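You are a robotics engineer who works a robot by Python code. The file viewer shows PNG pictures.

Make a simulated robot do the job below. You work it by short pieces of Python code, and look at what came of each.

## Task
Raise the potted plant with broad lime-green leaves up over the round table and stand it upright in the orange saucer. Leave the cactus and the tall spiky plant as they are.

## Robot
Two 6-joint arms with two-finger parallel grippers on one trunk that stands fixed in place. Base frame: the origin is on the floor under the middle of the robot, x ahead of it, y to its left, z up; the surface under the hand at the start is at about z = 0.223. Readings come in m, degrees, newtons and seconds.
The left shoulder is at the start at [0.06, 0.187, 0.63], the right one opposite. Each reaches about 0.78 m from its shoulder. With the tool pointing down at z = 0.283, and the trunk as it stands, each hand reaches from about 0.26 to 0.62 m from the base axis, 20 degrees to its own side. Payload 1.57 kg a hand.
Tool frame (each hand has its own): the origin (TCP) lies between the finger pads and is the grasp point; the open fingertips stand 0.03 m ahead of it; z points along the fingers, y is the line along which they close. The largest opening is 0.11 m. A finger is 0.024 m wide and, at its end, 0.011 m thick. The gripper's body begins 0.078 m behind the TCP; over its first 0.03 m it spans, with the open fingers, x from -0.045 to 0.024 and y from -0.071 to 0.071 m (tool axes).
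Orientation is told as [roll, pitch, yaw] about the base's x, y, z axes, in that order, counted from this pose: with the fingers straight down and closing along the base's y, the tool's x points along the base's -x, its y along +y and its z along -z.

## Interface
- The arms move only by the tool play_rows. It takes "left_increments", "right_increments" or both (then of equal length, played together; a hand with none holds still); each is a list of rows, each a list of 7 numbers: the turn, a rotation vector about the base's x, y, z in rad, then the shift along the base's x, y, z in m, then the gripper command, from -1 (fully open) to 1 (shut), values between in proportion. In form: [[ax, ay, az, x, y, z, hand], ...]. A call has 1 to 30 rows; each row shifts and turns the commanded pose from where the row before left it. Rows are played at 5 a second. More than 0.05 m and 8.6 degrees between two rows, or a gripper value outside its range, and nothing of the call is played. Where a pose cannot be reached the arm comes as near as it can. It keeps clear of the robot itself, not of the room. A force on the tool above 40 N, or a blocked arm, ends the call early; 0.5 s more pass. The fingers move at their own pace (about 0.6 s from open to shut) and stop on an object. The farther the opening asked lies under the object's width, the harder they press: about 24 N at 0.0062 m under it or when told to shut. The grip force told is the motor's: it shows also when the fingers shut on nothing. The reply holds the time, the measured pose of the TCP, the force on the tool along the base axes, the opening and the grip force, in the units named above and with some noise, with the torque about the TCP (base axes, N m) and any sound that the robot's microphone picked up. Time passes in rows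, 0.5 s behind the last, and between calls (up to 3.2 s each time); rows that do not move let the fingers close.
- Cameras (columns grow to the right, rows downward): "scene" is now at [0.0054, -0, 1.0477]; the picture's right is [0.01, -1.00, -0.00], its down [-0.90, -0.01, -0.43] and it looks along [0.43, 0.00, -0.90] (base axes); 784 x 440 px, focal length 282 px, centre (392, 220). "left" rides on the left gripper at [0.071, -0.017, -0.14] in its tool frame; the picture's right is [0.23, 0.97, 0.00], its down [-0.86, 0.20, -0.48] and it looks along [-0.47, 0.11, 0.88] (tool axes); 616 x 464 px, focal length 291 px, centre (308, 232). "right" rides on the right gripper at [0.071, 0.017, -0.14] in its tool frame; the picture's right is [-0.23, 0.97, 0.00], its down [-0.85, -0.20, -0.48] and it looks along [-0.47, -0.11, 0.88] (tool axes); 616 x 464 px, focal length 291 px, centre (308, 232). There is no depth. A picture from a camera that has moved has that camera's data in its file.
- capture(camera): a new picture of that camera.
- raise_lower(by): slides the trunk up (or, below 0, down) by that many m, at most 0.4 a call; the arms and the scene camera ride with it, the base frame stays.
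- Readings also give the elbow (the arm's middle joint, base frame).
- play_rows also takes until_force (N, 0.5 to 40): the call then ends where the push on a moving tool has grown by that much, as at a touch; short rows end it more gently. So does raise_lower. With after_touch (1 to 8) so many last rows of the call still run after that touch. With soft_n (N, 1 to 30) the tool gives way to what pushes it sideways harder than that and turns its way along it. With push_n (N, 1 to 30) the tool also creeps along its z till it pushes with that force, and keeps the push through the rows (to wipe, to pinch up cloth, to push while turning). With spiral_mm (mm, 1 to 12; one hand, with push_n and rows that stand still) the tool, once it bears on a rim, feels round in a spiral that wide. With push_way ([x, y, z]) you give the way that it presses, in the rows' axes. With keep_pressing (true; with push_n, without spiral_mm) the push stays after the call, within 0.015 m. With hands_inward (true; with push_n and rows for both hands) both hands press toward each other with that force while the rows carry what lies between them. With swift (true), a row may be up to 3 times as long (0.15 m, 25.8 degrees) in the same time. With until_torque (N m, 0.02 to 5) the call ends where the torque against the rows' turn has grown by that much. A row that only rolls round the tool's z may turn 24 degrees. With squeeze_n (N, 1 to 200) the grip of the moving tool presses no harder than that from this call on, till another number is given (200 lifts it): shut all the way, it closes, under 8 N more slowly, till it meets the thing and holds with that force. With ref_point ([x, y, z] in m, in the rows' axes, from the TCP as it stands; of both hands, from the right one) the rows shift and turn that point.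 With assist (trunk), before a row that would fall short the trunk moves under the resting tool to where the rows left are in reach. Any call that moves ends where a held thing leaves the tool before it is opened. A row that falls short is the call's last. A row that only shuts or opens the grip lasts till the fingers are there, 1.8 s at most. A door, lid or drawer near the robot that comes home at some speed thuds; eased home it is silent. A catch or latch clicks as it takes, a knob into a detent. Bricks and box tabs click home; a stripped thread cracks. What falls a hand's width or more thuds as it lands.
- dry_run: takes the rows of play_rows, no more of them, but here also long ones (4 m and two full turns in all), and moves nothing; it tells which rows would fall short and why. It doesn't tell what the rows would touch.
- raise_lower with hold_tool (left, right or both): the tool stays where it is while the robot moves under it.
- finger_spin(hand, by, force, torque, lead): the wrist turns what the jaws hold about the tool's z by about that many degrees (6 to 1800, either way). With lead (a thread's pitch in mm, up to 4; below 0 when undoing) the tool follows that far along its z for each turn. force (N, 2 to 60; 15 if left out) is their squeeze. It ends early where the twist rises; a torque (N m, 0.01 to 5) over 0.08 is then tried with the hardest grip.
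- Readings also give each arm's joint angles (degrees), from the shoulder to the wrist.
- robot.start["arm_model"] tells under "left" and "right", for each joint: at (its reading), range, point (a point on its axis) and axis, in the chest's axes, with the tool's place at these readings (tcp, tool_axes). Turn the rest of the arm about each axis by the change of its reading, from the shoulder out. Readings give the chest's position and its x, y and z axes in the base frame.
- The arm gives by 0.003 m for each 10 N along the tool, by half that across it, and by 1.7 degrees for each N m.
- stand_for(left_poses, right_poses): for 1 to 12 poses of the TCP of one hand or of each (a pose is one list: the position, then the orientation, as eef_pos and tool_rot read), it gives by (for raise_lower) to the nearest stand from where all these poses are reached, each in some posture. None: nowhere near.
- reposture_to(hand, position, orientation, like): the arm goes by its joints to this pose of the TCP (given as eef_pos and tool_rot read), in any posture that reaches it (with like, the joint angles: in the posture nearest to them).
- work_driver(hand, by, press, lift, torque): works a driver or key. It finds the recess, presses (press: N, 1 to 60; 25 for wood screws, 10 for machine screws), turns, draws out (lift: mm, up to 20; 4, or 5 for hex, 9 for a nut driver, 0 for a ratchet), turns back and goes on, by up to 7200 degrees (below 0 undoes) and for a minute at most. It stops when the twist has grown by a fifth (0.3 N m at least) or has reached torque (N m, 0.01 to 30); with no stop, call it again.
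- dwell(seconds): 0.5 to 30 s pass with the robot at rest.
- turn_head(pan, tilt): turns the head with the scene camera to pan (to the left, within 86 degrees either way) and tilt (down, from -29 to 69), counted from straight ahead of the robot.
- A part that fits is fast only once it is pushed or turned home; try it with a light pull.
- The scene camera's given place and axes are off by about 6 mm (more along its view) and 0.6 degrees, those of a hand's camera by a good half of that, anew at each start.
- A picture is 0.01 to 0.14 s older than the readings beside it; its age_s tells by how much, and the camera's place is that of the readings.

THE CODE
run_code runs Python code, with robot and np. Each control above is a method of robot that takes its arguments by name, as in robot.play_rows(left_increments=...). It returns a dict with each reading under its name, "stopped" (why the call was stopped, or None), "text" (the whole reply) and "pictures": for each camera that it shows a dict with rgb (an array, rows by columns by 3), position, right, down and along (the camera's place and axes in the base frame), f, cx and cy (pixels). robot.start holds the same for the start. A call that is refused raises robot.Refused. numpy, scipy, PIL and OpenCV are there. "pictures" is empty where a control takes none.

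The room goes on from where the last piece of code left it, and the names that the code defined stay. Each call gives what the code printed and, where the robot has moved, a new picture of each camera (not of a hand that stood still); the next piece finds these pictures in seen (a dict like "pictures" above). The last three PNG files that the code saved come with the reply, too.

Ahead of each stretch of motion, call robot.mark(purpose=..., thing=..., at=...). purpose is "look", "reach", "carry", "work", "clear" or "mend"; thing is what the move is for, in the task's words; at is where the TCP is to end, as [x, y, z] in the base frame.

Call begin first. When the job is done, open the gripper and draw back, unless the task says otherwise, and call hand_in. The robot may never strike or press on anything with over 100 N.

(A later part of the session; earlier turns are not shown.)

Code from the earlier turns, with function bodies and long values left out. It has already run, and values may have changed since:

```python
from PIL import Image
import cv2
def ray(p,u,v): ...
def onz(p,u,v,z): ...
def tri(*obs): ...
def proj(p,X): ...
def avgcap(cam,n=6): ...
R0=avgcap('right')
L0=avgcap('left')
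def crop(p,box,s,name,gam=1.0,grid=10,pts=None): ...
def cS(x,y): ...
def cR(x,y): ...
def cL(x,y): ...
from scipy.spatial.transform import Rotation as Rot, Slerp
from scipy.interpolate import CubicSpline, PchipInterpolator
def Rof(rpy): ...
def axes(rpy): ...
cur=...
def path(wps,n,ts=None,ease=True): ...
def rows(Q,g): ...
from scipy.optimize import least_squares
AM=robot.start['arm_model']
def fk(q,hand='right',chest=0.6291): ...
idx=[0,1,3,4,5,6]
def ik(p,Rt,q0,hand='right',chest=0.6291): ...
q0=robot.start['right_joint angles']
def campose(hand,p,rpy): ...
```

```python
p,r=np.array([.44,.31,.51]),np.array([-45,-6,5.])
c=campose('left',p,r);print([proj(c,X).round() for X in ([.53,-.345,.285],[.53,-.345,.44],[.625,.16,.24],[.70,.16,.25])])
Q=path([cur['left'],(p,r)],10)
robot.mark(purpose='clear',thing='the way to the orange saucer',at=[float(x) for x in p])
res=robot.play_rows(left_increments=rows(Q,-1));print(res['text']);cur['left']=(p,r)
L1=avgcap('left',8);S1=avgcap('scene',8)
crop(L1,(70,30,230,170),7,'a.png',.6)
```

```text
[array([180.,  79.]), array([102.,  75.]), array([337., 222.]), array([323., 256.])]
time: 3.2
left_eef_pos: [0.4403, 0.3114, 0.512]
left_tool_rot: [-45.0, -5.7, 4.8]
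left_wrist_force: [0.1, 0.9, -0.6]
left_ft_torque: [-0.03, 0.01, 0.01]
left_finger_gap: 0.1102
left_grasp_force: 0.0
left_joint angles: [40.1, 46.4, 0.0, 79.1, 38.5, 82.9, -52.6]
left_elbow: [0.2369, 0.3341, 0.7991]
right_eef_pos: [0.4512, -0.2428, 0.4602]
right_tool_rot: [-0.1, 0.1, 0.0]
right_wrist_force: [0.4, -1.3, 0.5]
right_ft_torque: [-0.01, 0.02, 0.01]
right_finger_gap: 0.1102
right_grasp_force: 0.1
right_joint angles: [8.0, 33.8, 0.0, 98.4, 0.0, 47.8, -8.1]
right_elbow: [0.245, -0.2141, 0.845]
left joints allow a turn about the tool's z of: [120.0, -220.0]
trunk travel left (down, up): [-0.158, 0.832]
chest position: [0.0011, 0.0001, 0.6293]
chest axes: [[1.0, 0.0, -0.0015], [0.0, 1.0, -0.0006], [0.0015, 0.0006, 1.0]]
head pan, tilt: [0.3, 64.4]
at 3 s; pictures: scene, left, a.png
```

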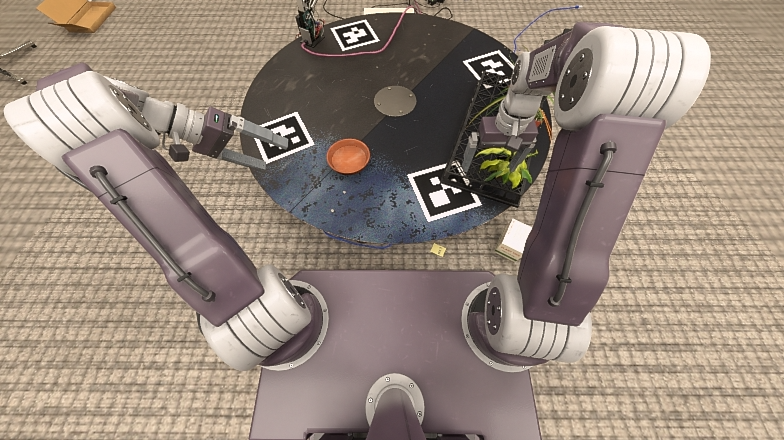

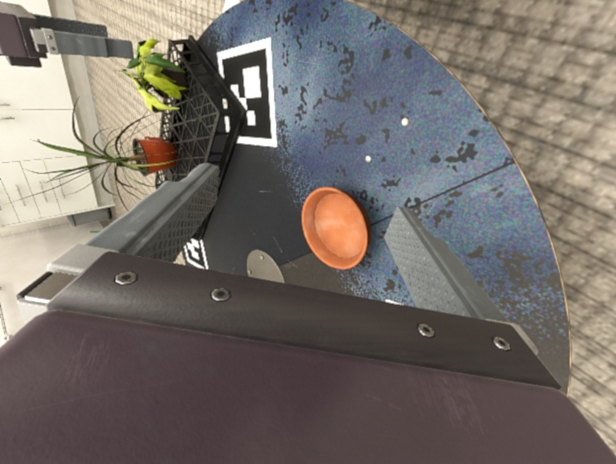

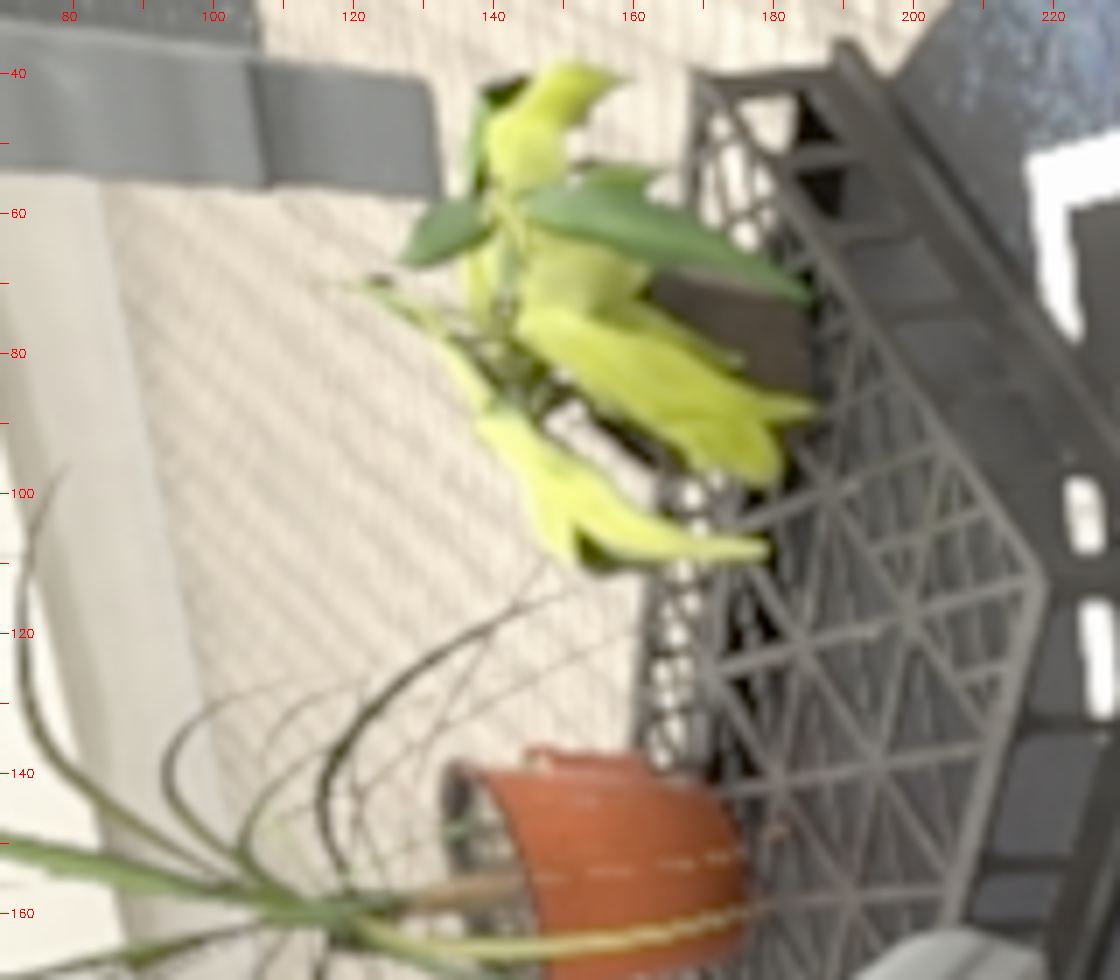

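```python
def ortho(p,z,x0=.30,x1=.80,y0=-.40,y1=.45,res=.001):
    xs=np.arange(x1,x0,-res);ys=np.arange(y1,y0,-res)
    Y,X=np.meshgrid(ys,xs);d=np.stack([X,Y,np.full_like(X,z)],-1)-p['position']
    w=d@p['along'];u=p['cx']+p['f']*(d@p['right'])/w;v=p['cy']+p['f']*(d@p['down'])/w
    return cv2.remap(np.asarray(p['rgb']).astype('float32'),u.astype('float32'),v.astype('float32'),cv2.INTER_CUBIC).clip(0,255),u,v,X,Y
def virt(p,target,fov,n=1000,up=(0,0,1)):
    a=np.array(target)-p['position'];a/=np.linalg.norm(a);r=np.cross(a,up);r/=np.linalg.norm(r);d=np.cross(a,r)
    f=n/2/np.tan(np.radians(fov/2));U,V=np.meshgrid(np.arange(n),np.arange(n))
    Dd=a+((U-n/2)/f)[...,None]*r+((V-n/2)/f)[...,None]*d
    w=Dd@p['along'];u=p['cx']+p['f']*(Dd@p['right'])/w;v=p['cy']+p['f']*(Dd@p['down'])/w
    im=cv2.remap(np.asarray(p['rgb']).astype('float32'),u.astype('float32'),v.astype('float32'),cv2.INTER_CUBIC).clip(0,255)
    return dict(position=p['position'],along=a,right=r,down=d,f=f,cx=n/2,cy=n/2,rgb=im)
def save(p,name,gam=.6,lines=(),pts=()):
    im=np.ascontiguousarray((255*(np.asarray(p['rgb'])/255.)**gam).astype('uint8'))
    for Ls in lines:
        uv=np.array([proj(p,X) for X in Ls]).round().astype(np.int32);cv2.polylines(im,[uv],False,(255,0,255),1)
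    for X in pts: cv2.circle(im,tuple(int(x) for x in proj(p,X).round()),3,(0,255,255),-1)
    Image.fromarray(im).save(name)
views={'S':S1,'R0':R0,'L0':L0,'L1':L1}
O={k:ortho(v,.225) for k,v in views.items()}
G_={k:cv2.GaussianBlur(cv2.cvtColor(o[0],cv2.COLOR_RGB2GRAY),(0,0),1.5) for k,o in O.items()}
tracks=[]
h=22;m=16
for i in range(h+m,500-h-m,20):
  for j in range(h+m,850-h-m,20):
    T=G_['S'][i-h:i+h+1,j-h:j+h+1]
    gy,gx=np.gradient(T);ev=np.linalg.eigvalsh([[np.mean(gx*gx),np.mean(gx*gy)],[np.mean(gx*gy),np.mean(gy*gy)]])
    if ev[0]<1.0 or ev[0]/ev[1]<.25: continue
    tr={'S':(O['S'][1][i,j],O['S'][2][i,j])}
    for k in ('R0','L0','L1'):
        C=cv2.matchTemplate(G_[k][i-h-m:i+h+m+1,j-h-m:j+h+m+1],T,cv2.TM_CCOEFF_NORMED)
        a,b=np.unravel_index(C.argmax(),C.shape)
        if C.max()>.9 and 0<a<2*m and 0<b<2*m:
            da=.5*(C[a-1,b]-C[a+1,b])/(C[a-1,b]-2*C[a,b]+C[a+1,b]);db=.5*(C[a,b-1]-C[a,b+1])/(C[a,b-1]-2*C[a,b]+C[a,b+1])
            tr[k]=tuple(proj(views[k],[.8-(i+a-m+da)*.001,.45-(j+b-m+db)*.001,.225]))
    if len(tr)>1: tracks.append((np.array([.8-i*.001,.45-j*.001]),tr))
print(len(tracks),{k:sum(k in t for _,t in tracks) for k in views})
def corr(p,c):
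    A=np.array([p['right'],p['down'],p['along']]).T;B=A@Rot.from_rotvec(c[3:]).as_matrix()
    q=dict(p);q.update(position=p['position']+A@c[:3],right=B[:,0],down=B[:,1],along=B[:,2]);return q
ci={'S':0,'R0':1,'L0':2,'L1':2}
def resid(x):
    V={k:corr(views[k],x[6*ci[k]:6*ci[k]+6]) for k in views};z=x[18];o=[]
    for _,tr in tracks:
        Ps=np.array([onz(V[k],*uv,z)[:2] for k,uv in tr.items()]);o+=list(((Ps-Ps.mean(0))/.001).ravel())
    sg=np.r_[[.004]*3,[.006]*3,[.0022]*3,[.0035]*3,[.0022]*3,[.0035]*3]
    return np.r_[o,x[:18]/sg,(z-.223)/.004]
s=least_squares(resid,np.r_[np.zeros(18),.225],loss='soft_l1',x_scale=.003);X_=s.x
np.set_printoptions(suppress=True,linewidth=200,precision=4)
print(X_[:18].reshape(3,6),X_[18],np.median(np.abs(s.fun[:-19])))
CS,CR,CL=X_[:6],X_[6:12],X_[12:18]
S1c,R0c,L0c,L1c=corr(S1,CS),corr(R0,CR),corr(L0,CL),corr(L1,CL)
T=[.52,-.335,.35]
vL=virt(L1c,T,16);save(vL,'a.png')
vR=virt(R0c,T,42);save(vR,'b.png')
vS=virt(S1c,T,15);save(vS,'c.png')
```

```text
290 {'S': 290, 'R0': 110, 'L0': 251, 'L1': 251}
[[ 0.0014 -0.0015  0.0055 -0.0017 -0.004   0.0015]
 [-0.0033  0.0003  0.0019 -0.0016 -0.0009 -0.0029]
 [ 0.0002 -0.     -0.0032 -0.0063  0.0006 -0.0008]] 0.22412234536087522 0.11994799020219327
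at 3 s; pictures: a.png, b.png, c.png
```

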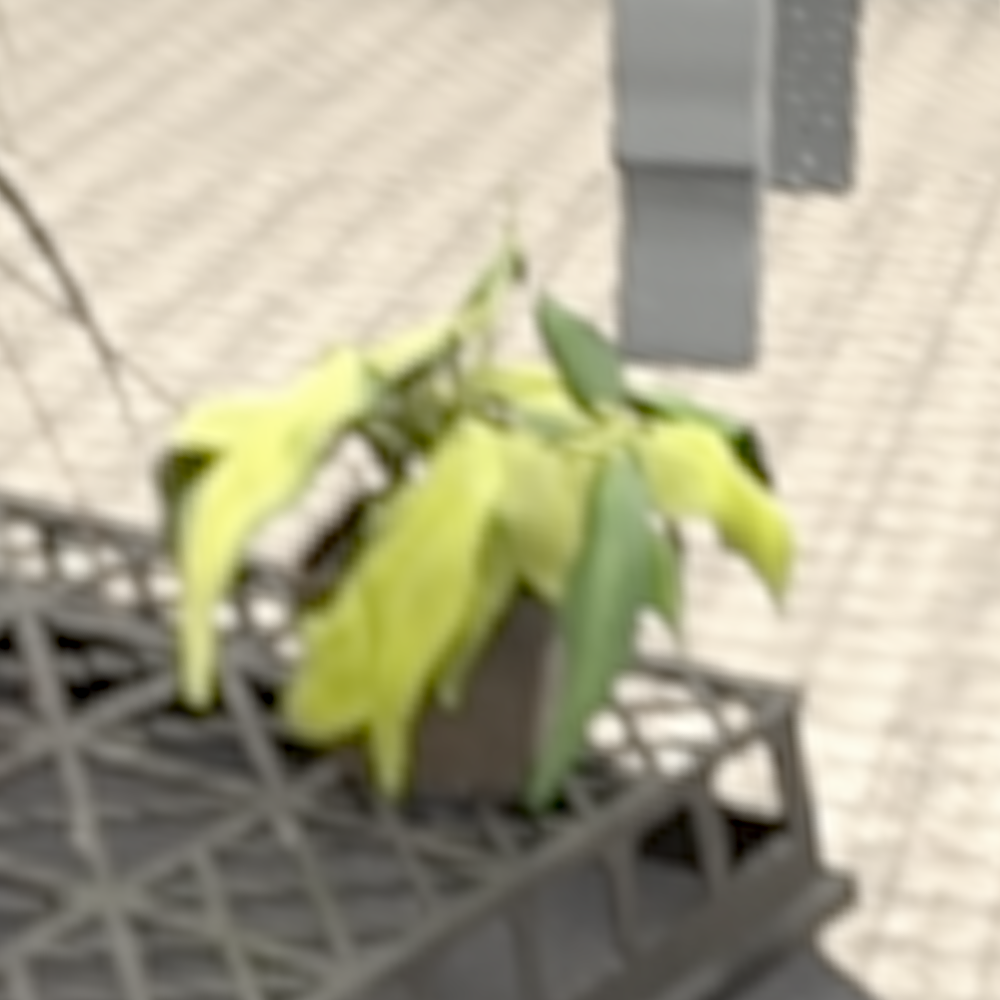

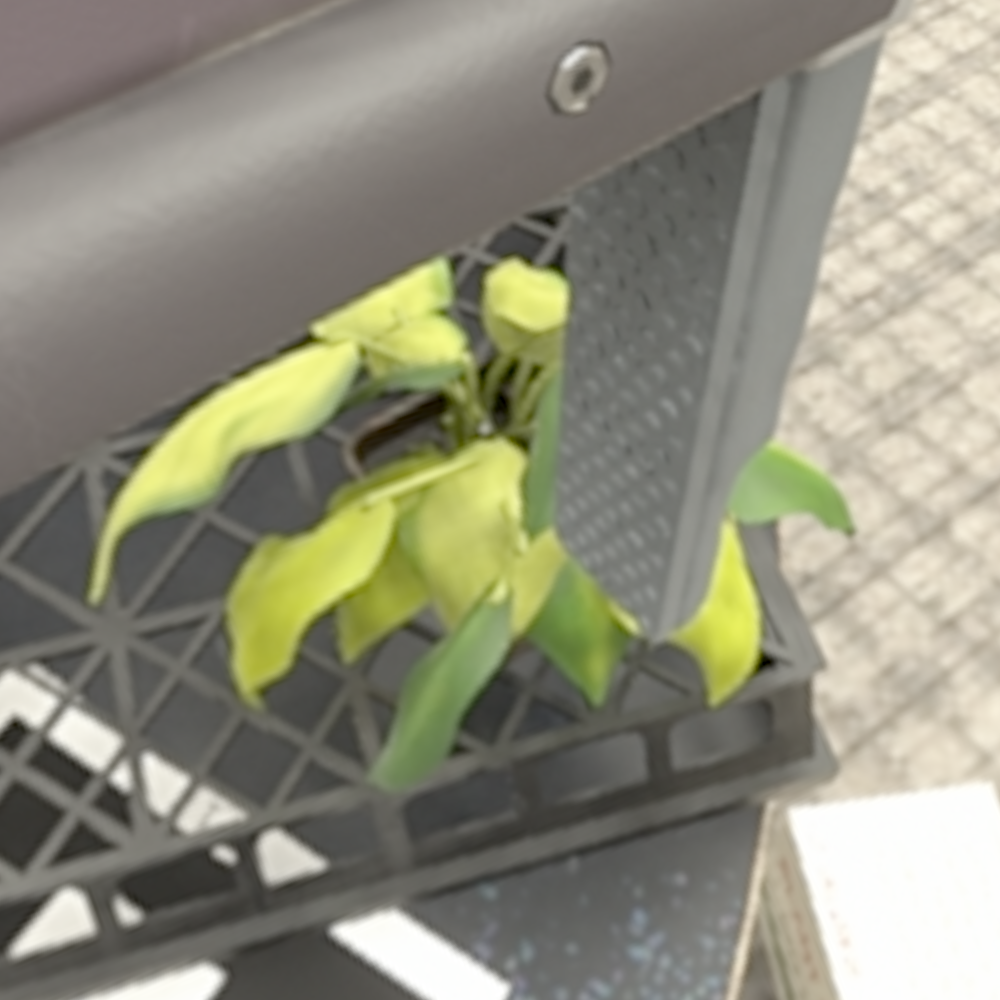

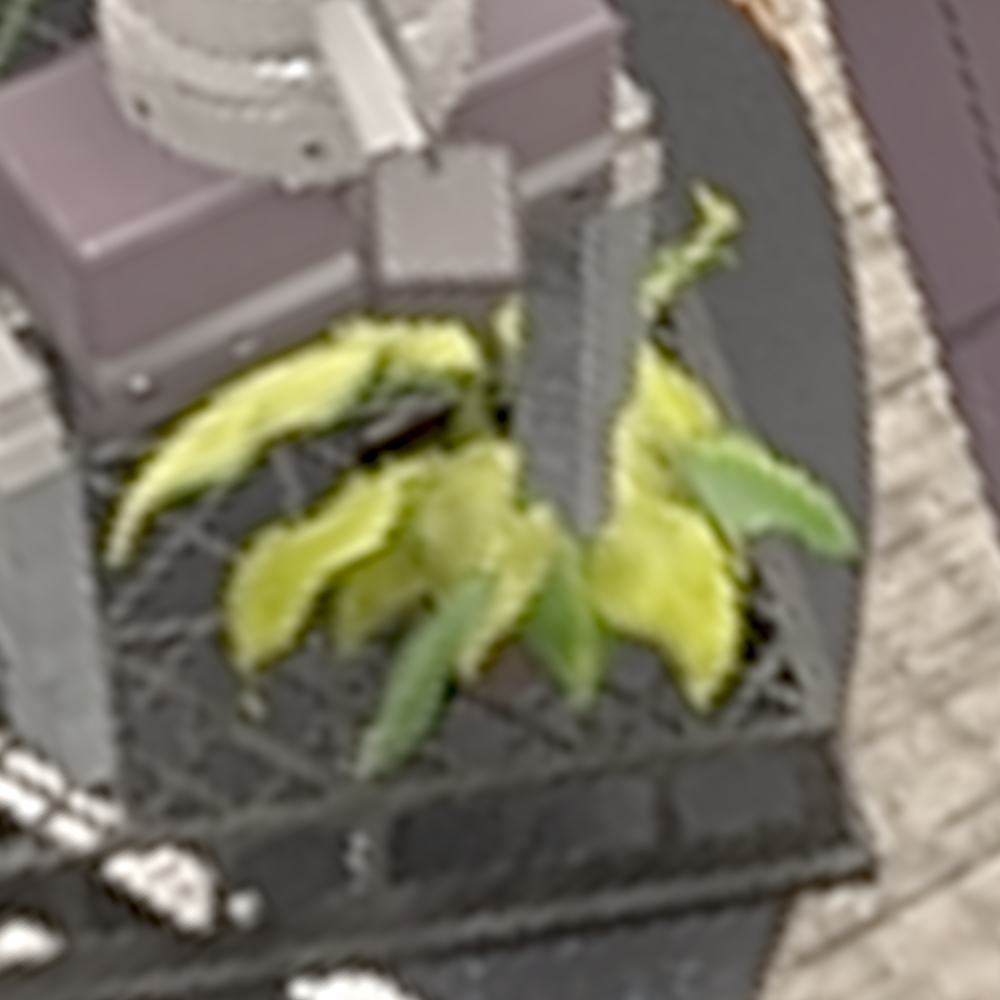

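```python
F={'long tip':((198,708),(95,603),(115,568)),
'long base':((345,400),(358,350),(380,350)),
'leaf2 tip':((392,805),(262,712),(258,715)),
'leaf2 lobe':((300,725),(232,600),(232,590)),
'leaf2 base':((478,440),(392,500),(405,475)),
'low tip':((447,708),(345,665),(345,655)),
'green l tip':((535,810),(375,785),(362,778)),
'green l base':((618,450),(500,592),(488,575)),
'green m tip':((677,635),(598,708),(585,712)),
'lime tip':((782,608),(715,708),(703,712)),
'green r tip':((770,480),(853,533),(855,558)),
'pot far-left':((295,595),(348,443),(350,432)),
'crate corner':((797,690),(825,668),(848,725)),
'star':((110,900),(118,630),None),
}
for k,(a,b,c) in F.items():
    ob=[(v,*x) for v,x in zip((vL,vR,vS),(a,b,c)) if x]
    print(k,tri(*ob))
print('pot bottom left edge',onz(vL,415,795,.281),onz(vL,525,797,.281),'near edge',onz(vS,480,695,.281),onz(vS,535,685,.281))
# saucer rim fit
def orange_contour(p,c):
    a=np.asarray(p['rgb']).astype('float32');s=cv2.resize(a[...,0]-a[...,2],None,fx=4,fy=4,interpolation=cv2.INTER_CUBIC)
    n,lab=cv2.connectedComponents((s>55).astype('uint8'));mm=(lab==lab[c[1]*4,c[0]*4]).astype('uint8')
    return (max(cv2.findContours(mm,0,1)[0],key=len)[:,0]+.5)/4-.5
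cs=[(S1c,orange_contour(S1,(348,156))),(L1c,orange_contour(L1,(336,228))),(L0c,orange_contour(L0,(313,255)))]
cs[2]=(cs[2][0],cs[2][1][cs[2][1][:,1]<278])
def f(x): return np.concatenate([[np.linalg.norm(onz(p,u,v,x[2])[:2]-x[:2])-x[3] for u,v in c[::6]] for p,c in cs])
s=least_squares(f,[.62,.16,.25,.075],loss='soft_l1',f_scale=.001);print('saucer',s.x,np.std(s.fun));SAU=s.x
save(virt(L1c,[.62,.16,.24],26),'a.png',1)
```

```text
long tip (array([ 0.5645, -0.2498,  0.3322]), [0.0016, 0.0017, 0.0025])
long base (array([ 0.5548, -0.3232,  0.3769]), [0.0035, 0.0022, 0.0015])
leaf2 tip (array([ 0.5284, -0.2685,  0.3045]), [0.0006, 0.0016, 0.001])
leaf2 lobe (array([ 0.5524, -0.277 ,  0.3187]), [0.003, 0.0013, 0.0018])
leaf2 base (array([ 0.5196, -0.3074,  0.3743]), [0.0016, 0.0011, 0.0015])
low tip (array([ 0.5213, -0.2897,  0.3187]), [0.0004, 0.0007, 0.0008])
green l tip (array([ 0.4992, -0.2808,  0.3005]), [0.0005, 0.0004, 0.0002])
green l base (array([ 0.4884, -0.311 ,  0.3716]), [0.0006, 0.0014, 0.002])
green m tip (array([ 0.4755, -0.3292,  0.3219]), [0.0035, 0.0009, 0.0026])
lime tip (array([ 0.4576, -0.3513,  0.3228]), [0.0011, 0.0008, 0.0013])
green r tip (array([ 0.4691, -0.405 ,  0.3341]), [0.0013, 0.0006, 0.0009])
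pot far-left (array([ 0.5683, -0.323 ,  0.3311]), [0.005, 0.0006, 0.0046])
crate corner (array([ 0.4598, -0.4005,  0.2821]), [0.0019, 0.0003, 0.0017])
star (array([ 0.5858, -0.2527,  0.2837]), [0.0004, 0.0004])
pot bottom left edge [ 0.5374 -0.3246  0.281 ] [ 0.5128 -0.3292  0.281 ] near edge [ 0.518  -0.3276  0.281 ] [ 0.513  -0.3412  0.281 ]
saucer [0.6369 0.1609 0.2509 0.0768] 0.0008350597253781492
at 3 s; pictures: a.png
```

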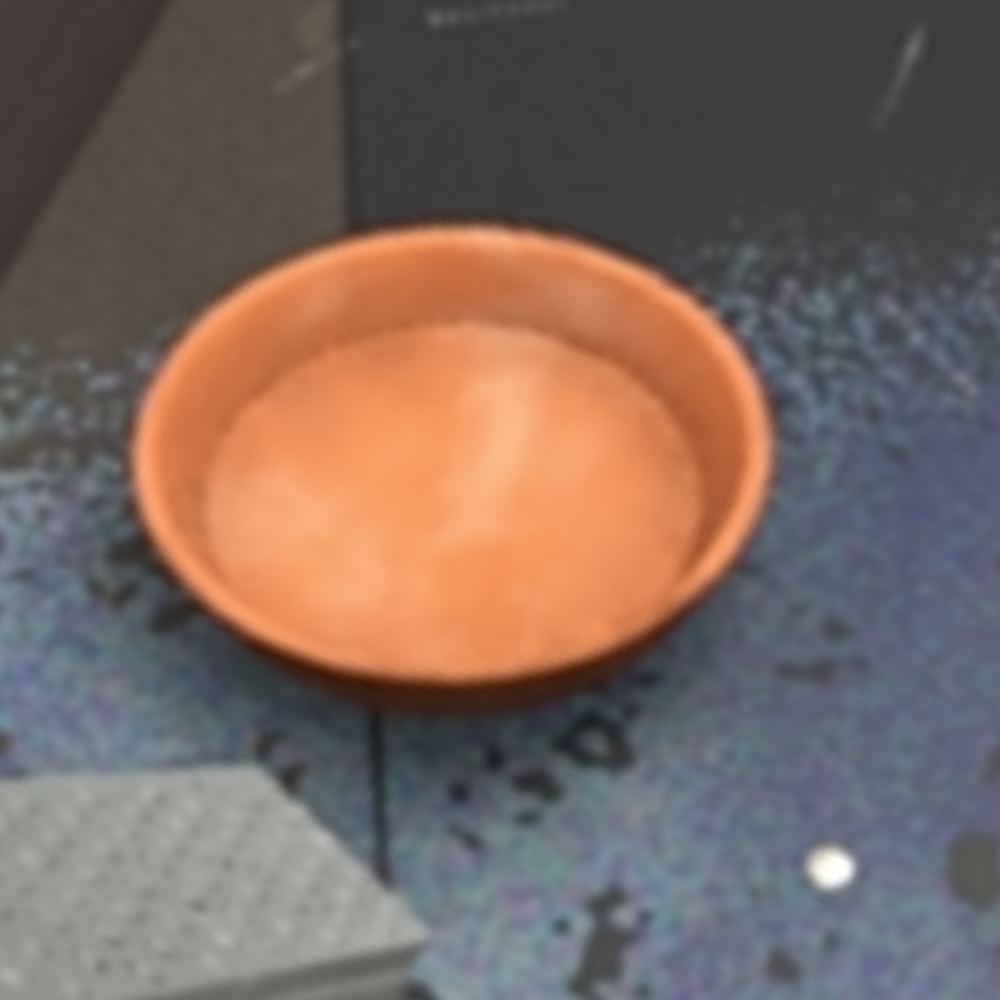

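```python
def Tax(tilt,yaw): return axes([0,90-tilt,180+yaw])
def rowsR(Ps,Rs,g):
    g=np.broadcast_to(g,(len(Ps)-1,))
    return [[float(x) for x in np.r_[Rot.from_matrix(Rs[i+1]@Rs[i].T).as_rotvec(),Ps[i+1]-Ps[i],g[i]]] for i in range(len(Ps)-1)]
gap=lambda w:1-2*w/.11
qs=np.array(res['right_joint angles'])
for chest in (.629,.58,.55):
    for p,t,y in (((.41,-.345,.338),15,-3),((.522,-.35,.312),15,-3),((.522,-.35,.38),15,-3),((.58,-.1,.39),15,22),((.628,.152,.33),15,45),((.628,.152,.259),15,45),((.55,.075,.30),15,45)):
        q,e=ik(np.array(p),Tax(t,y),[30,70,0,110,150,80,0],chest=chest);print(chest,p,q[idx].round(),round(e,3))
PRE=np.array([.41,-.345,.338]);RPRE=Tax(15,-3)
qe,_=ik(PRE,RPRE,[30,70,0,110,150,80,0])
for s in np.linspace(0,1,11):
    P,R,pts=fk(qs+(qe-qs)*s);print(round(s,1),P.round(3),R[:,2].round(2),pts[5].round(2))
```

```text
0.629 (0.41, -0.345, 0.338) [ 52.  83. 129. 133.  96. -23.] 0.0
0.629 (0.522, -0.35, 0.312) [ 33.  84. 107. 151.  84.  -6.] 0.0
0.629 (0.522, -0.35, 0.38) [ 33.  70. 119. 150.  83.  -5.] 0.0
0.629 (0.58, -0.1, 0.39) [  0.  68. 114. 158.  77.  -1.] 0.0
0.629 (0.628, 0.152, 0.33) [-23.  90.  60. 151.  48.  14.] 0.0
0.629 (0.628, 0.152, 0.259) [-23. 111.  31. 147.  41.  21.] 0.0
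0.629 (0.55, 0.075, 0.3) [-17.  87.  89. 151.  71.   2.] 0.0
0.58 (0.41, -0.345, 0.338) [ 51.  72. 138. 133.  95. -22.] 0.0
0.58 (0.522, -0.35, 0.312) [ 33.  74. 116. 151.  84.  -5.] 0.0
0.58 (0.522, -0.35, 0.38) [ 33.  60. 126. 150.  80.  -3.] 0.0
0.58 (0.58, -0.1, 0.39) [  0.  58. 120. 158.  73.   1.] 0.0
0.58 (0.628, 0.152, 0.33) [-23.  80.  71. 152.  49.  14.] 0.0
0.58 (0.628, 0.152, 0.259) [-23.  95.  54. 151.  47.  15.] 0.0
0.58 (0.55, 0.075, 0.3) [-17.  77.  98. 151.  71.   2.] 0.0
0.55 (0.41, -0.345, 0.338) [ 51.  66. 142. 134.  94. -21.] 0.0
0.55 (0.522, -0.35, 0.312) [ 33.  68. 121. 150.  82.  -4.] 0.0
0.55 (0.522, -0.35, 0.38) [ 33.  53. 129. 150.  77.  -1.] 0.0
0.55 (0.58, -0.1, 0.39) [  0.  52. 123. 157.  70.   2.] 0.0
0.55 (0.628, 0.152, 0.33) [-23.  75.  76. 151.  48.  14.] 0.0
0.55 (0.628, 0.152, 0.259) [-23.  88.  62. 152.  48.  14.] 0.0
0.55 (0.55, 0.075, 0.3) [-17.  71. 103. 151.  70.   3.] 0.0
0.0 [ 0.452 -0.243  0.462] [ 0. -0. -1.] [ 0.45 -0.24  0.7 ]
0.1 [ 0.404 -0.217  0.427] [-0.16  0.22 -0.96] [ 0.44 -0.27  0.66]
0.2 [ 0.37  -0.185  0.411] [-0.23  0.46 -0.86] [ 0.43 -0.3   0.62]
0.3 [ 0.357 -0.153  0.408] [-0.2   0.69 -0.7 ] [ 0.4  -0.32  0.58]
0.4 [ 0.362 -0.132  0.414] [-0.06  0.85 -0.53] [ 0.38 -0.34  0.54]
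0.5 [ 0.382 -0.127  0.421] [ 0.15  0.92 -0.36] [ 0.35 -0.35  0.51]
0.6 [ 0.409 -0.143  0.423] [ 0.4   0.89 -0.23] [ 0.31 -0.36  0.48]
0.7 [ 0.434 -0.178  0.416] [ 0.64  0.75 -0.15] [ 0.28 -0.36  0.45]
0.8 [ 0.446 -0.228  0.399] [ 0.84  0.53 -0.13] [ 0.24 -0.36  0.43]
0.9 [ 0.44  -0.287  0.371] [ 0.95  0.25 -0.17] [ 0.21 -0.35  0.41]
1.0 [ 0.41  -0.345  0.338] [ 0.96 -0.05 -0.26] [ 0.18 -0.33  0.4 ]
at 3 s; pictures: none, as the robot has not moved
```

```python
def grip_pts(w):
    o=[]
    for z in np.linspace(-.078,.03,10):
        for x in (-.012,.012):
            for sy in (-1,1):
                for y in (w/2,w/2+(.011 if z>-.01 else .018)): o.append([x,sy*y,z])
    for z in (-.078,-.108):
        for x in np.linspace(-.045,.024,5):
            for y in np.linspace(-.071,.071,9): o.append([x,y,z])
    o+= [[.095,.017,-.14],[.071,.04,-.13],[.071,-.005,-.13]]
    return np.array(o)
leaf=np.array([tri(*[(v,*x) for v,x in zip((vL,vR,vS),F[k]) if x])[0] for k in F])
leaf=np.vstack([leaf,[.457,-.355,.345],[.468,-.35,.365],[.5,-.34,.40]])
n=26;S_=np.linspace(0,1,n+1);S_=.7*S_+.3*(3*S_**2-2*S_**3)
p0=np.array(res['right_eef_pos'])
fp=CubicSpline([0,.25,.5,.75,1],[p0,[.405,-.225,.44],[.392,-.225,.415],[.398,-.27,.38],PRE],bc_type='natural')
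Ps=fp(S_);Rs=[fk(qs+(qe-qs)*s)[1] for s in S_];Rs[0]=axes(res['right_tool_rot']);Rs[-1]=RPRE
W=np.interp(S_,[0,.3,.6,1],[.11,.11,.078,.078]);q=qs
for P,R,w in list(zip(Ps,Rs,W))[::2]:
    q,e=ik(P,R,q);g=P+grip_pts(w)@R.T
    print(P.round(3),q[idx].round(),'leaf clr',np.linalg.norm(g[:,None]-leaf,axis=2).min().round(3),'zmin',g[:,2].min().round(3),'xmax',g[:,0].max().round(3),fk(q)[2][5].round(2))
Gs=[-1]*10+[gap(.078)]*16
RW=rowsR(Ps,Rs,Gs);print(max(np.degrees(np.linalg.norm(r[:3])) for r in RW))
print(robot.dry_run(right_increments=RW)['text'])
```

```text
[ 0.451 -0.243  0.46 ] [ 8. 34. 98. -0. 48. -8.] leaf clr 0.057 zmin 0.43 xmax 0.496 [ 0.45 -0.24  0.7 ]
[ 0.439 -0.238  0.456] [11. 38. 94.  7. 56. -9.] leaf clr 0.068 zmin 0.417 xmax 0.503 [ 0.46 -0.27  0.7 ]
[ 0.425 -0.233  0.45 ] [16. 42. 89. 14. 65. -8.] leaf clr 0.086 zmin 0.404 xmax 0.508 [ 0.47 -0.3   0.68]
[ 0.412 -0.228  0.444] [21. 47. 87. 22. 72. -7.] leaf clr 0.095 zmin 0.392 xmax 0.508 [ 0.47 -0.34  0.65]
[ 0.401 -0.223  0.437] [26. 52. 86. 30. 77. -6.] leaf clr 0.094 zmin 0.383 xmax 0.503 [ 0.45 -0.38  0.61]
[ 0.395 -0.221  0.429] [32. 57. 88. 39. 80. -5.] leaf clr 0.088 zmin 0.377 xmax 0.491 [ 0.42 -0.42  0.57]
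[ 0.392 -0.222  0.42 ] [38. 62. 92. 48. 81. -5.] leaf clr 0.066 zmin 0.374 xmax 0.472 [ 0.38 -0.44  0.52]
[ 0.392 -0.23   0.41 ] [45. 67. 97. 58. 81. -6.] leaf clr 0.054 zmin 0.368 xmax 0.452 [ 0.33 -0.45  0.48]
[ 0.394 -0.243  0.398] [ 51.  71. 103.  68.  81.  -9.] leaf clr 0.05 zmin 0.352 xmax 0.453 [ 0.28 -0.45  0.45]
[ 0.397 -0.262  0.385] [ 56.  75. 109.  79.  81. -14.] leaf clr 0.05 zmin 0.34 xmax 0.454 [ 0.23 -0.44  0.42]
[ 0.4   -0.283  0.372] [ 59.  78. 115.  91.  82. -18.] leaf clr 0.038 zmin 0.332 xmax 0.453 [ 0.2  -0.41  0.4 ]
[ 0.404 -0.305  0.36 ] [ 59.  80. 121. 104.  86. -23.] leaf clr 0.016 zmin 0.325 xmax 0.45 [ 0.18 -0.38  0.4 ]
[ 0.407 -0.326  0.348] [ 57.  82. 125. 118.  91. -25.] leaf clr 0.017 zmin 0.32 xmax 0.445 [ 0.17 -0.36  0.4 ]
[ 0.41  -0.345  0.338] [ 52.  83. 129. 133.  96. -23.] leaf clr 0.032 zmin 0.315 xmax 0.445 [ 0.18 -0.33  0.4 ]
8.71172832727734
every row is in reach
at 3 s; pictures: scene
```

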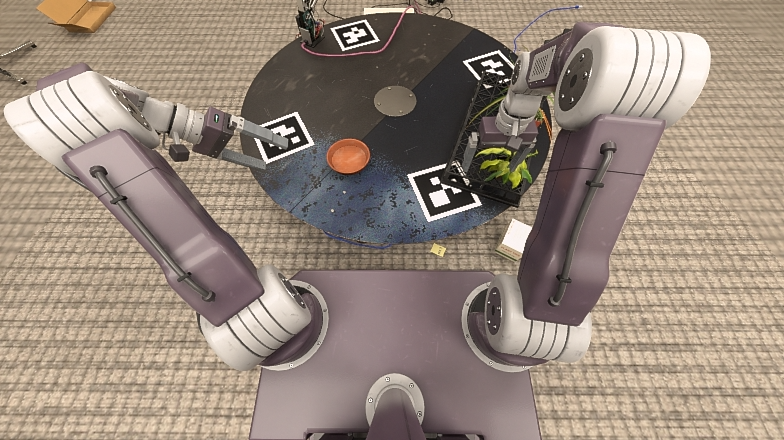

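```python
n=28;S_=np.linspace(0,1,n+1);S_=.7*S_+.3*(3*S_**2-2*S_**3)
fp=CubicSpline([0,.25,.5,.75,1],[p0,[.40,-.245,.445],[.378,-.26,.418],[.382,-.298,.38],PRE],bc_type='natural')
Ps=fp(S_);Rs=[fk(qs+(qe-qs)*s)[1] for s in S_];Rs[0]=axes(res['right_tool_rot']);Rs[-1]=RPRE
W=np.interp(S_,[0,.3,.6,1],[.11,.11,.078,.078])
clr=[np.linalg.norm((P+grip_pts(w)@R.T)[:,None]-leaf,axis=2).min() for P,R,w in zip(Ps,Rs,W)];print(min(clr))
RW=rowsR(Ps,Rs,[-1]*8+[gap(.078)]*20)
d=robot.dry_run(right_increments=RW)['text'];print(d)
if min(clr)>.02 and 'every row' in d:
    robot.mark(purpose='reach',thing='potted plant with broad lime-green leaves',at=[float(x) for x in PRE])
    res=robot.play_rows(right_increments=RW);print(res['text'])
    R2=corr(avgcap('right',8),CR);L2=corr(avgcap('left',8),CL);S2=corr(avgcap('scene',8),CS)
    T=[.52,-.345,.33]
    vR2=virt(R2,T,46);save(vR2,'a.png',.5)
    vS2=virt(S2,T,16);save(vS2,'b.png')
```

```text
0.020662003267544055
every row is in reach
time: 9.3
left_eef_pos: [0.4403, 0.311, 0.5121]
left_tool_rot: [-45.0, -5.7, 4.8]
left_wrist_force: [-0.2, -0.5, -0.7]
left_ft_torque: [0.03, 0.0, -0.01]
left_finger_gap: 0.1102
left_grasp_force: 0.0
left_joint angles: [40.1, 46.5, 0.0, 79.0, 38.5, 82.9, -52.5]
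left_elbow: [0.2369, 0.3341, 0.7991]
right_eef_pos: [0.4098, -0.3441, 0.3377]
right_tool_rot: [-0.2, 74.8, 176.7]
right_wrist_force: [-0.2, 0.7, 0.6]
right_ft_torque: [0.0, -0.03, 0.0]
right_finger_gap: 0.0781
right_grasp_force: 0.1
right_joint angles: [51.3, 82.5, 0.0, 129.1, 133.6, 96.5, -23.1]
right_elbow: [0.2386, -0.4093, 0.6332]
right joints allow a turn about the tool's z of: [190.0, -150.0]
trunk travel left (down, up): [-0.158, 0.832]
chest position: [0.0009, -0.0003, 0.6293]
chest axes: [[1.0, -0.0001, -0.0011], [0.0001, 1.0, -0.0001], [0.0011, 0.0001, 1.0]]
head pan, tilt: [0.3, 64.4]
at 9 s; pictures: scene, right, a.png, b.png
```

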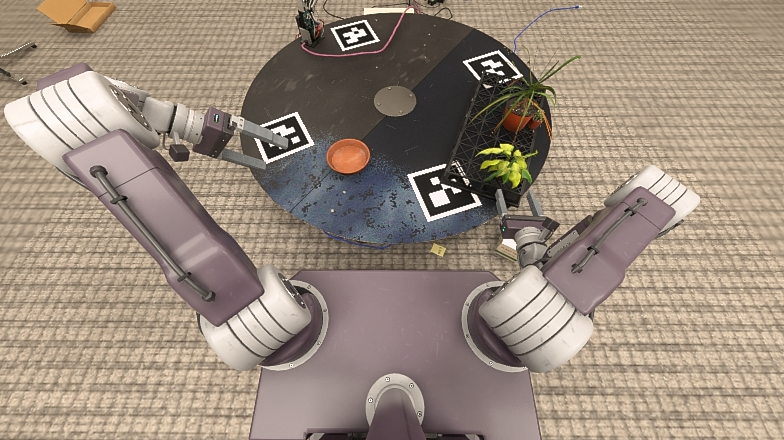

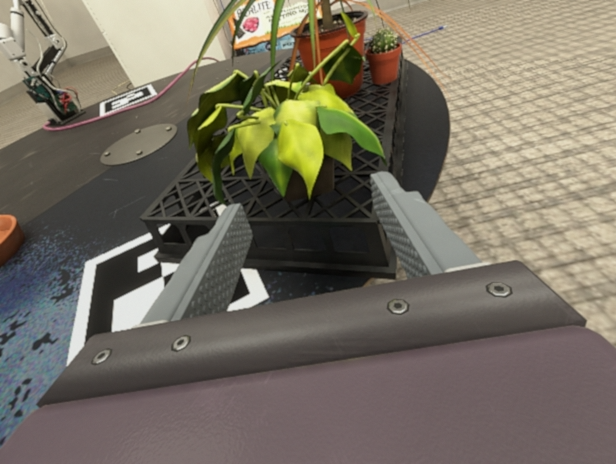

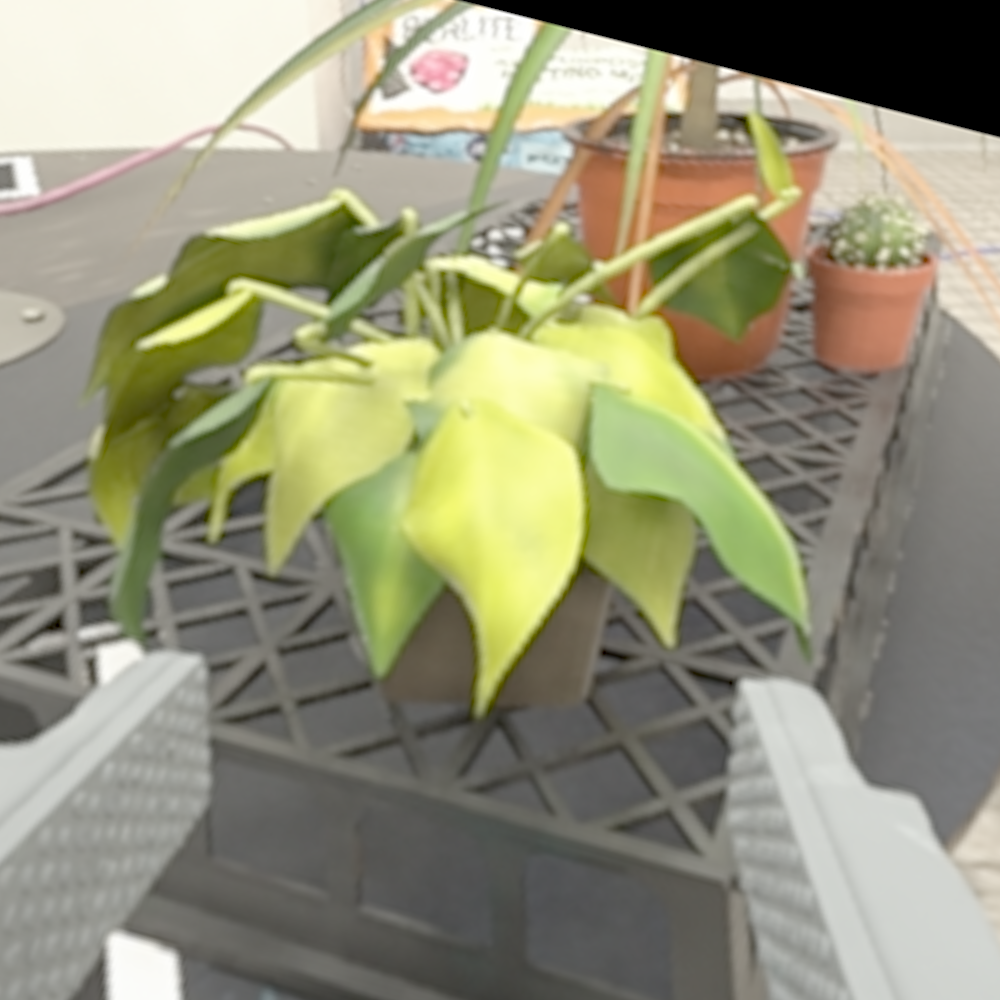

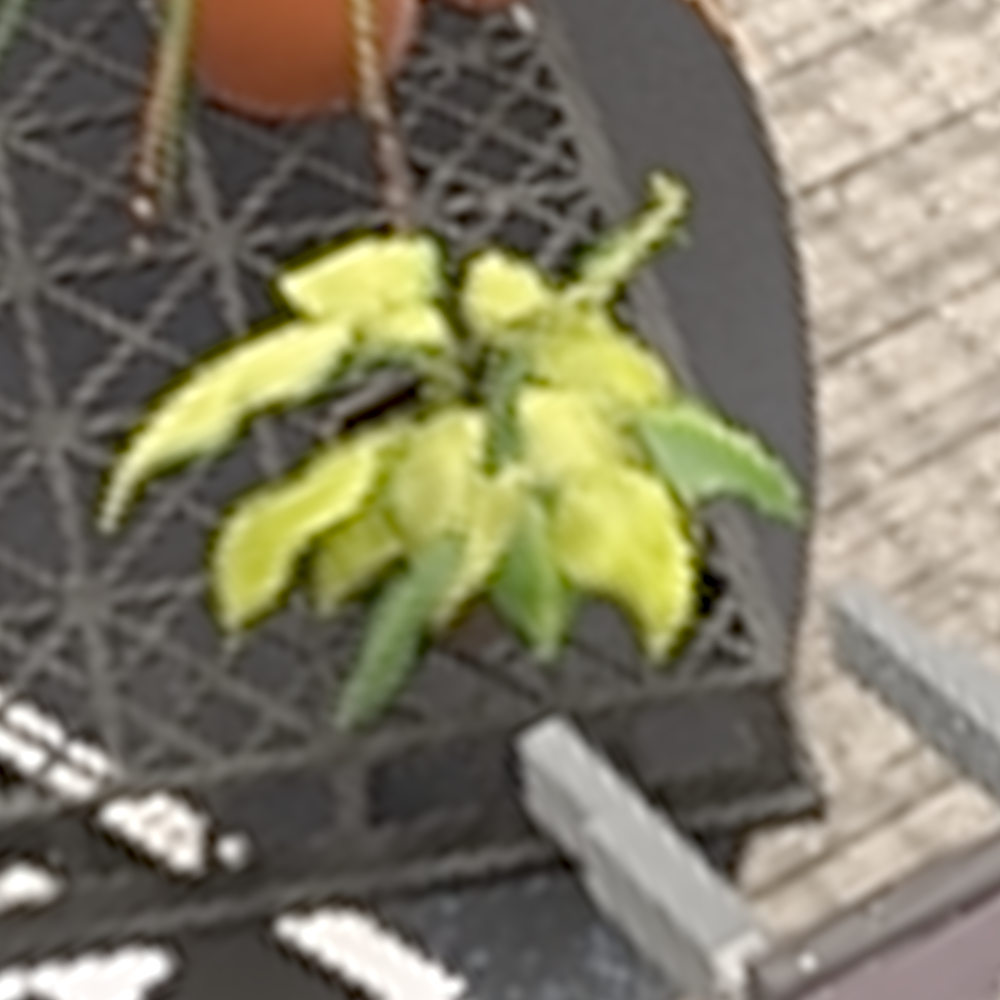

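```python
print('lime tip',tri((vR2,480,715),(vR,715,708),(vL,782,608)))
print('green m tip',tri((vR2,382,678),(vR,598,708),(vL,677,635)))
print('green r tip',tri((vR2,808,658),(vR,853,533),(vL,770,480)))
print('green l tip',tri((vR2,135,640),(vR,375,785),(vL,535,810)))
print('yl tip',tri((vR2,275,575),(vS2,438,628)))
print('crate',tri((vR2,445,785),(vS2,600,685)))
for z in (.281,.284):
    print(z,[onz(vR2,*uv,z).round(4) for uv in ((385,695),(400,701),(470,703),(500,705),(570,706),(588,697))])
def potlines(c,yaw,wb,wt,h,z0=.282):
    R=Rot.from_euler('z',yaw,degrees=True).as_matrix();Ls=[]
    sq=np.array([[1,1,0],[1,-1,0],[-1,-1,0],[-1,1,0],[1,1,0]])
    b=(sq*wb/2)@R.T+[c[0],c[1],z0];t=(sq*wt/2)@R.T+[c[0],c[1],z0+h]
    return [b,t]+[np.array([b[i],t[i]]) for i in range(4)]
PL=potlines((.5365,-.350),-3,.048,.062,.056)
save(vR2,'a.png',.5,PL);save(vR,'b.png',.5,PL);save(vL,'c.png',.5,PL)
```

```text
lime tip (array([ 0.4564, -0.3463,  0.3245]), [0.004, 0.0031, 0.0016])
green m tip (array([ 0.4749, -0.3273,  0.321 ]), [0.0054, 0.002, 0.0046])
green r tip (array([ 0.4681, -0.4026,  0.3321]), [0.0061, 0.0026, 0.0038])
green l tip (array([ 0.4969, -0.2743,  0.3067]), [0.0042, 0.0053, 0.0029])
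yl tip (array([ 0.4895, -0.3046,  0.331 ]), [0.0028, 0.0028])
crate (array([ 0.4662, -0.3394,  0.3032]), [0.0052, 0.0052])
0.281 [array([ 0.5167, -0.3185,  0.281 ]), array([ 0.5145, -0.3222,  0.281 ]), array([ 0.5142, -0.3383,  0.281 ]), array([ 0.5136, -0.3452,  0.281 ]), array([ 0.5137, -0.3611,  0.281 ]), array([ 0.5172, -0.3653,  0.281 ])]
0.284 [array([ 0.5126, -0.3192,  0.284 ]), array([ 0.5104, -0.3228,  0.284 ]), array([ 0.5101, -0.3385,  0.284 ]), array([ 0.5095, -0.3453,  0.284 ]), array([ 0.5096, -0.3609,  0.284 ]), array([ 0.5131, -0.3651,  0.284 ])]
at 9 s; pictures: a.png, b.png, c.png
```

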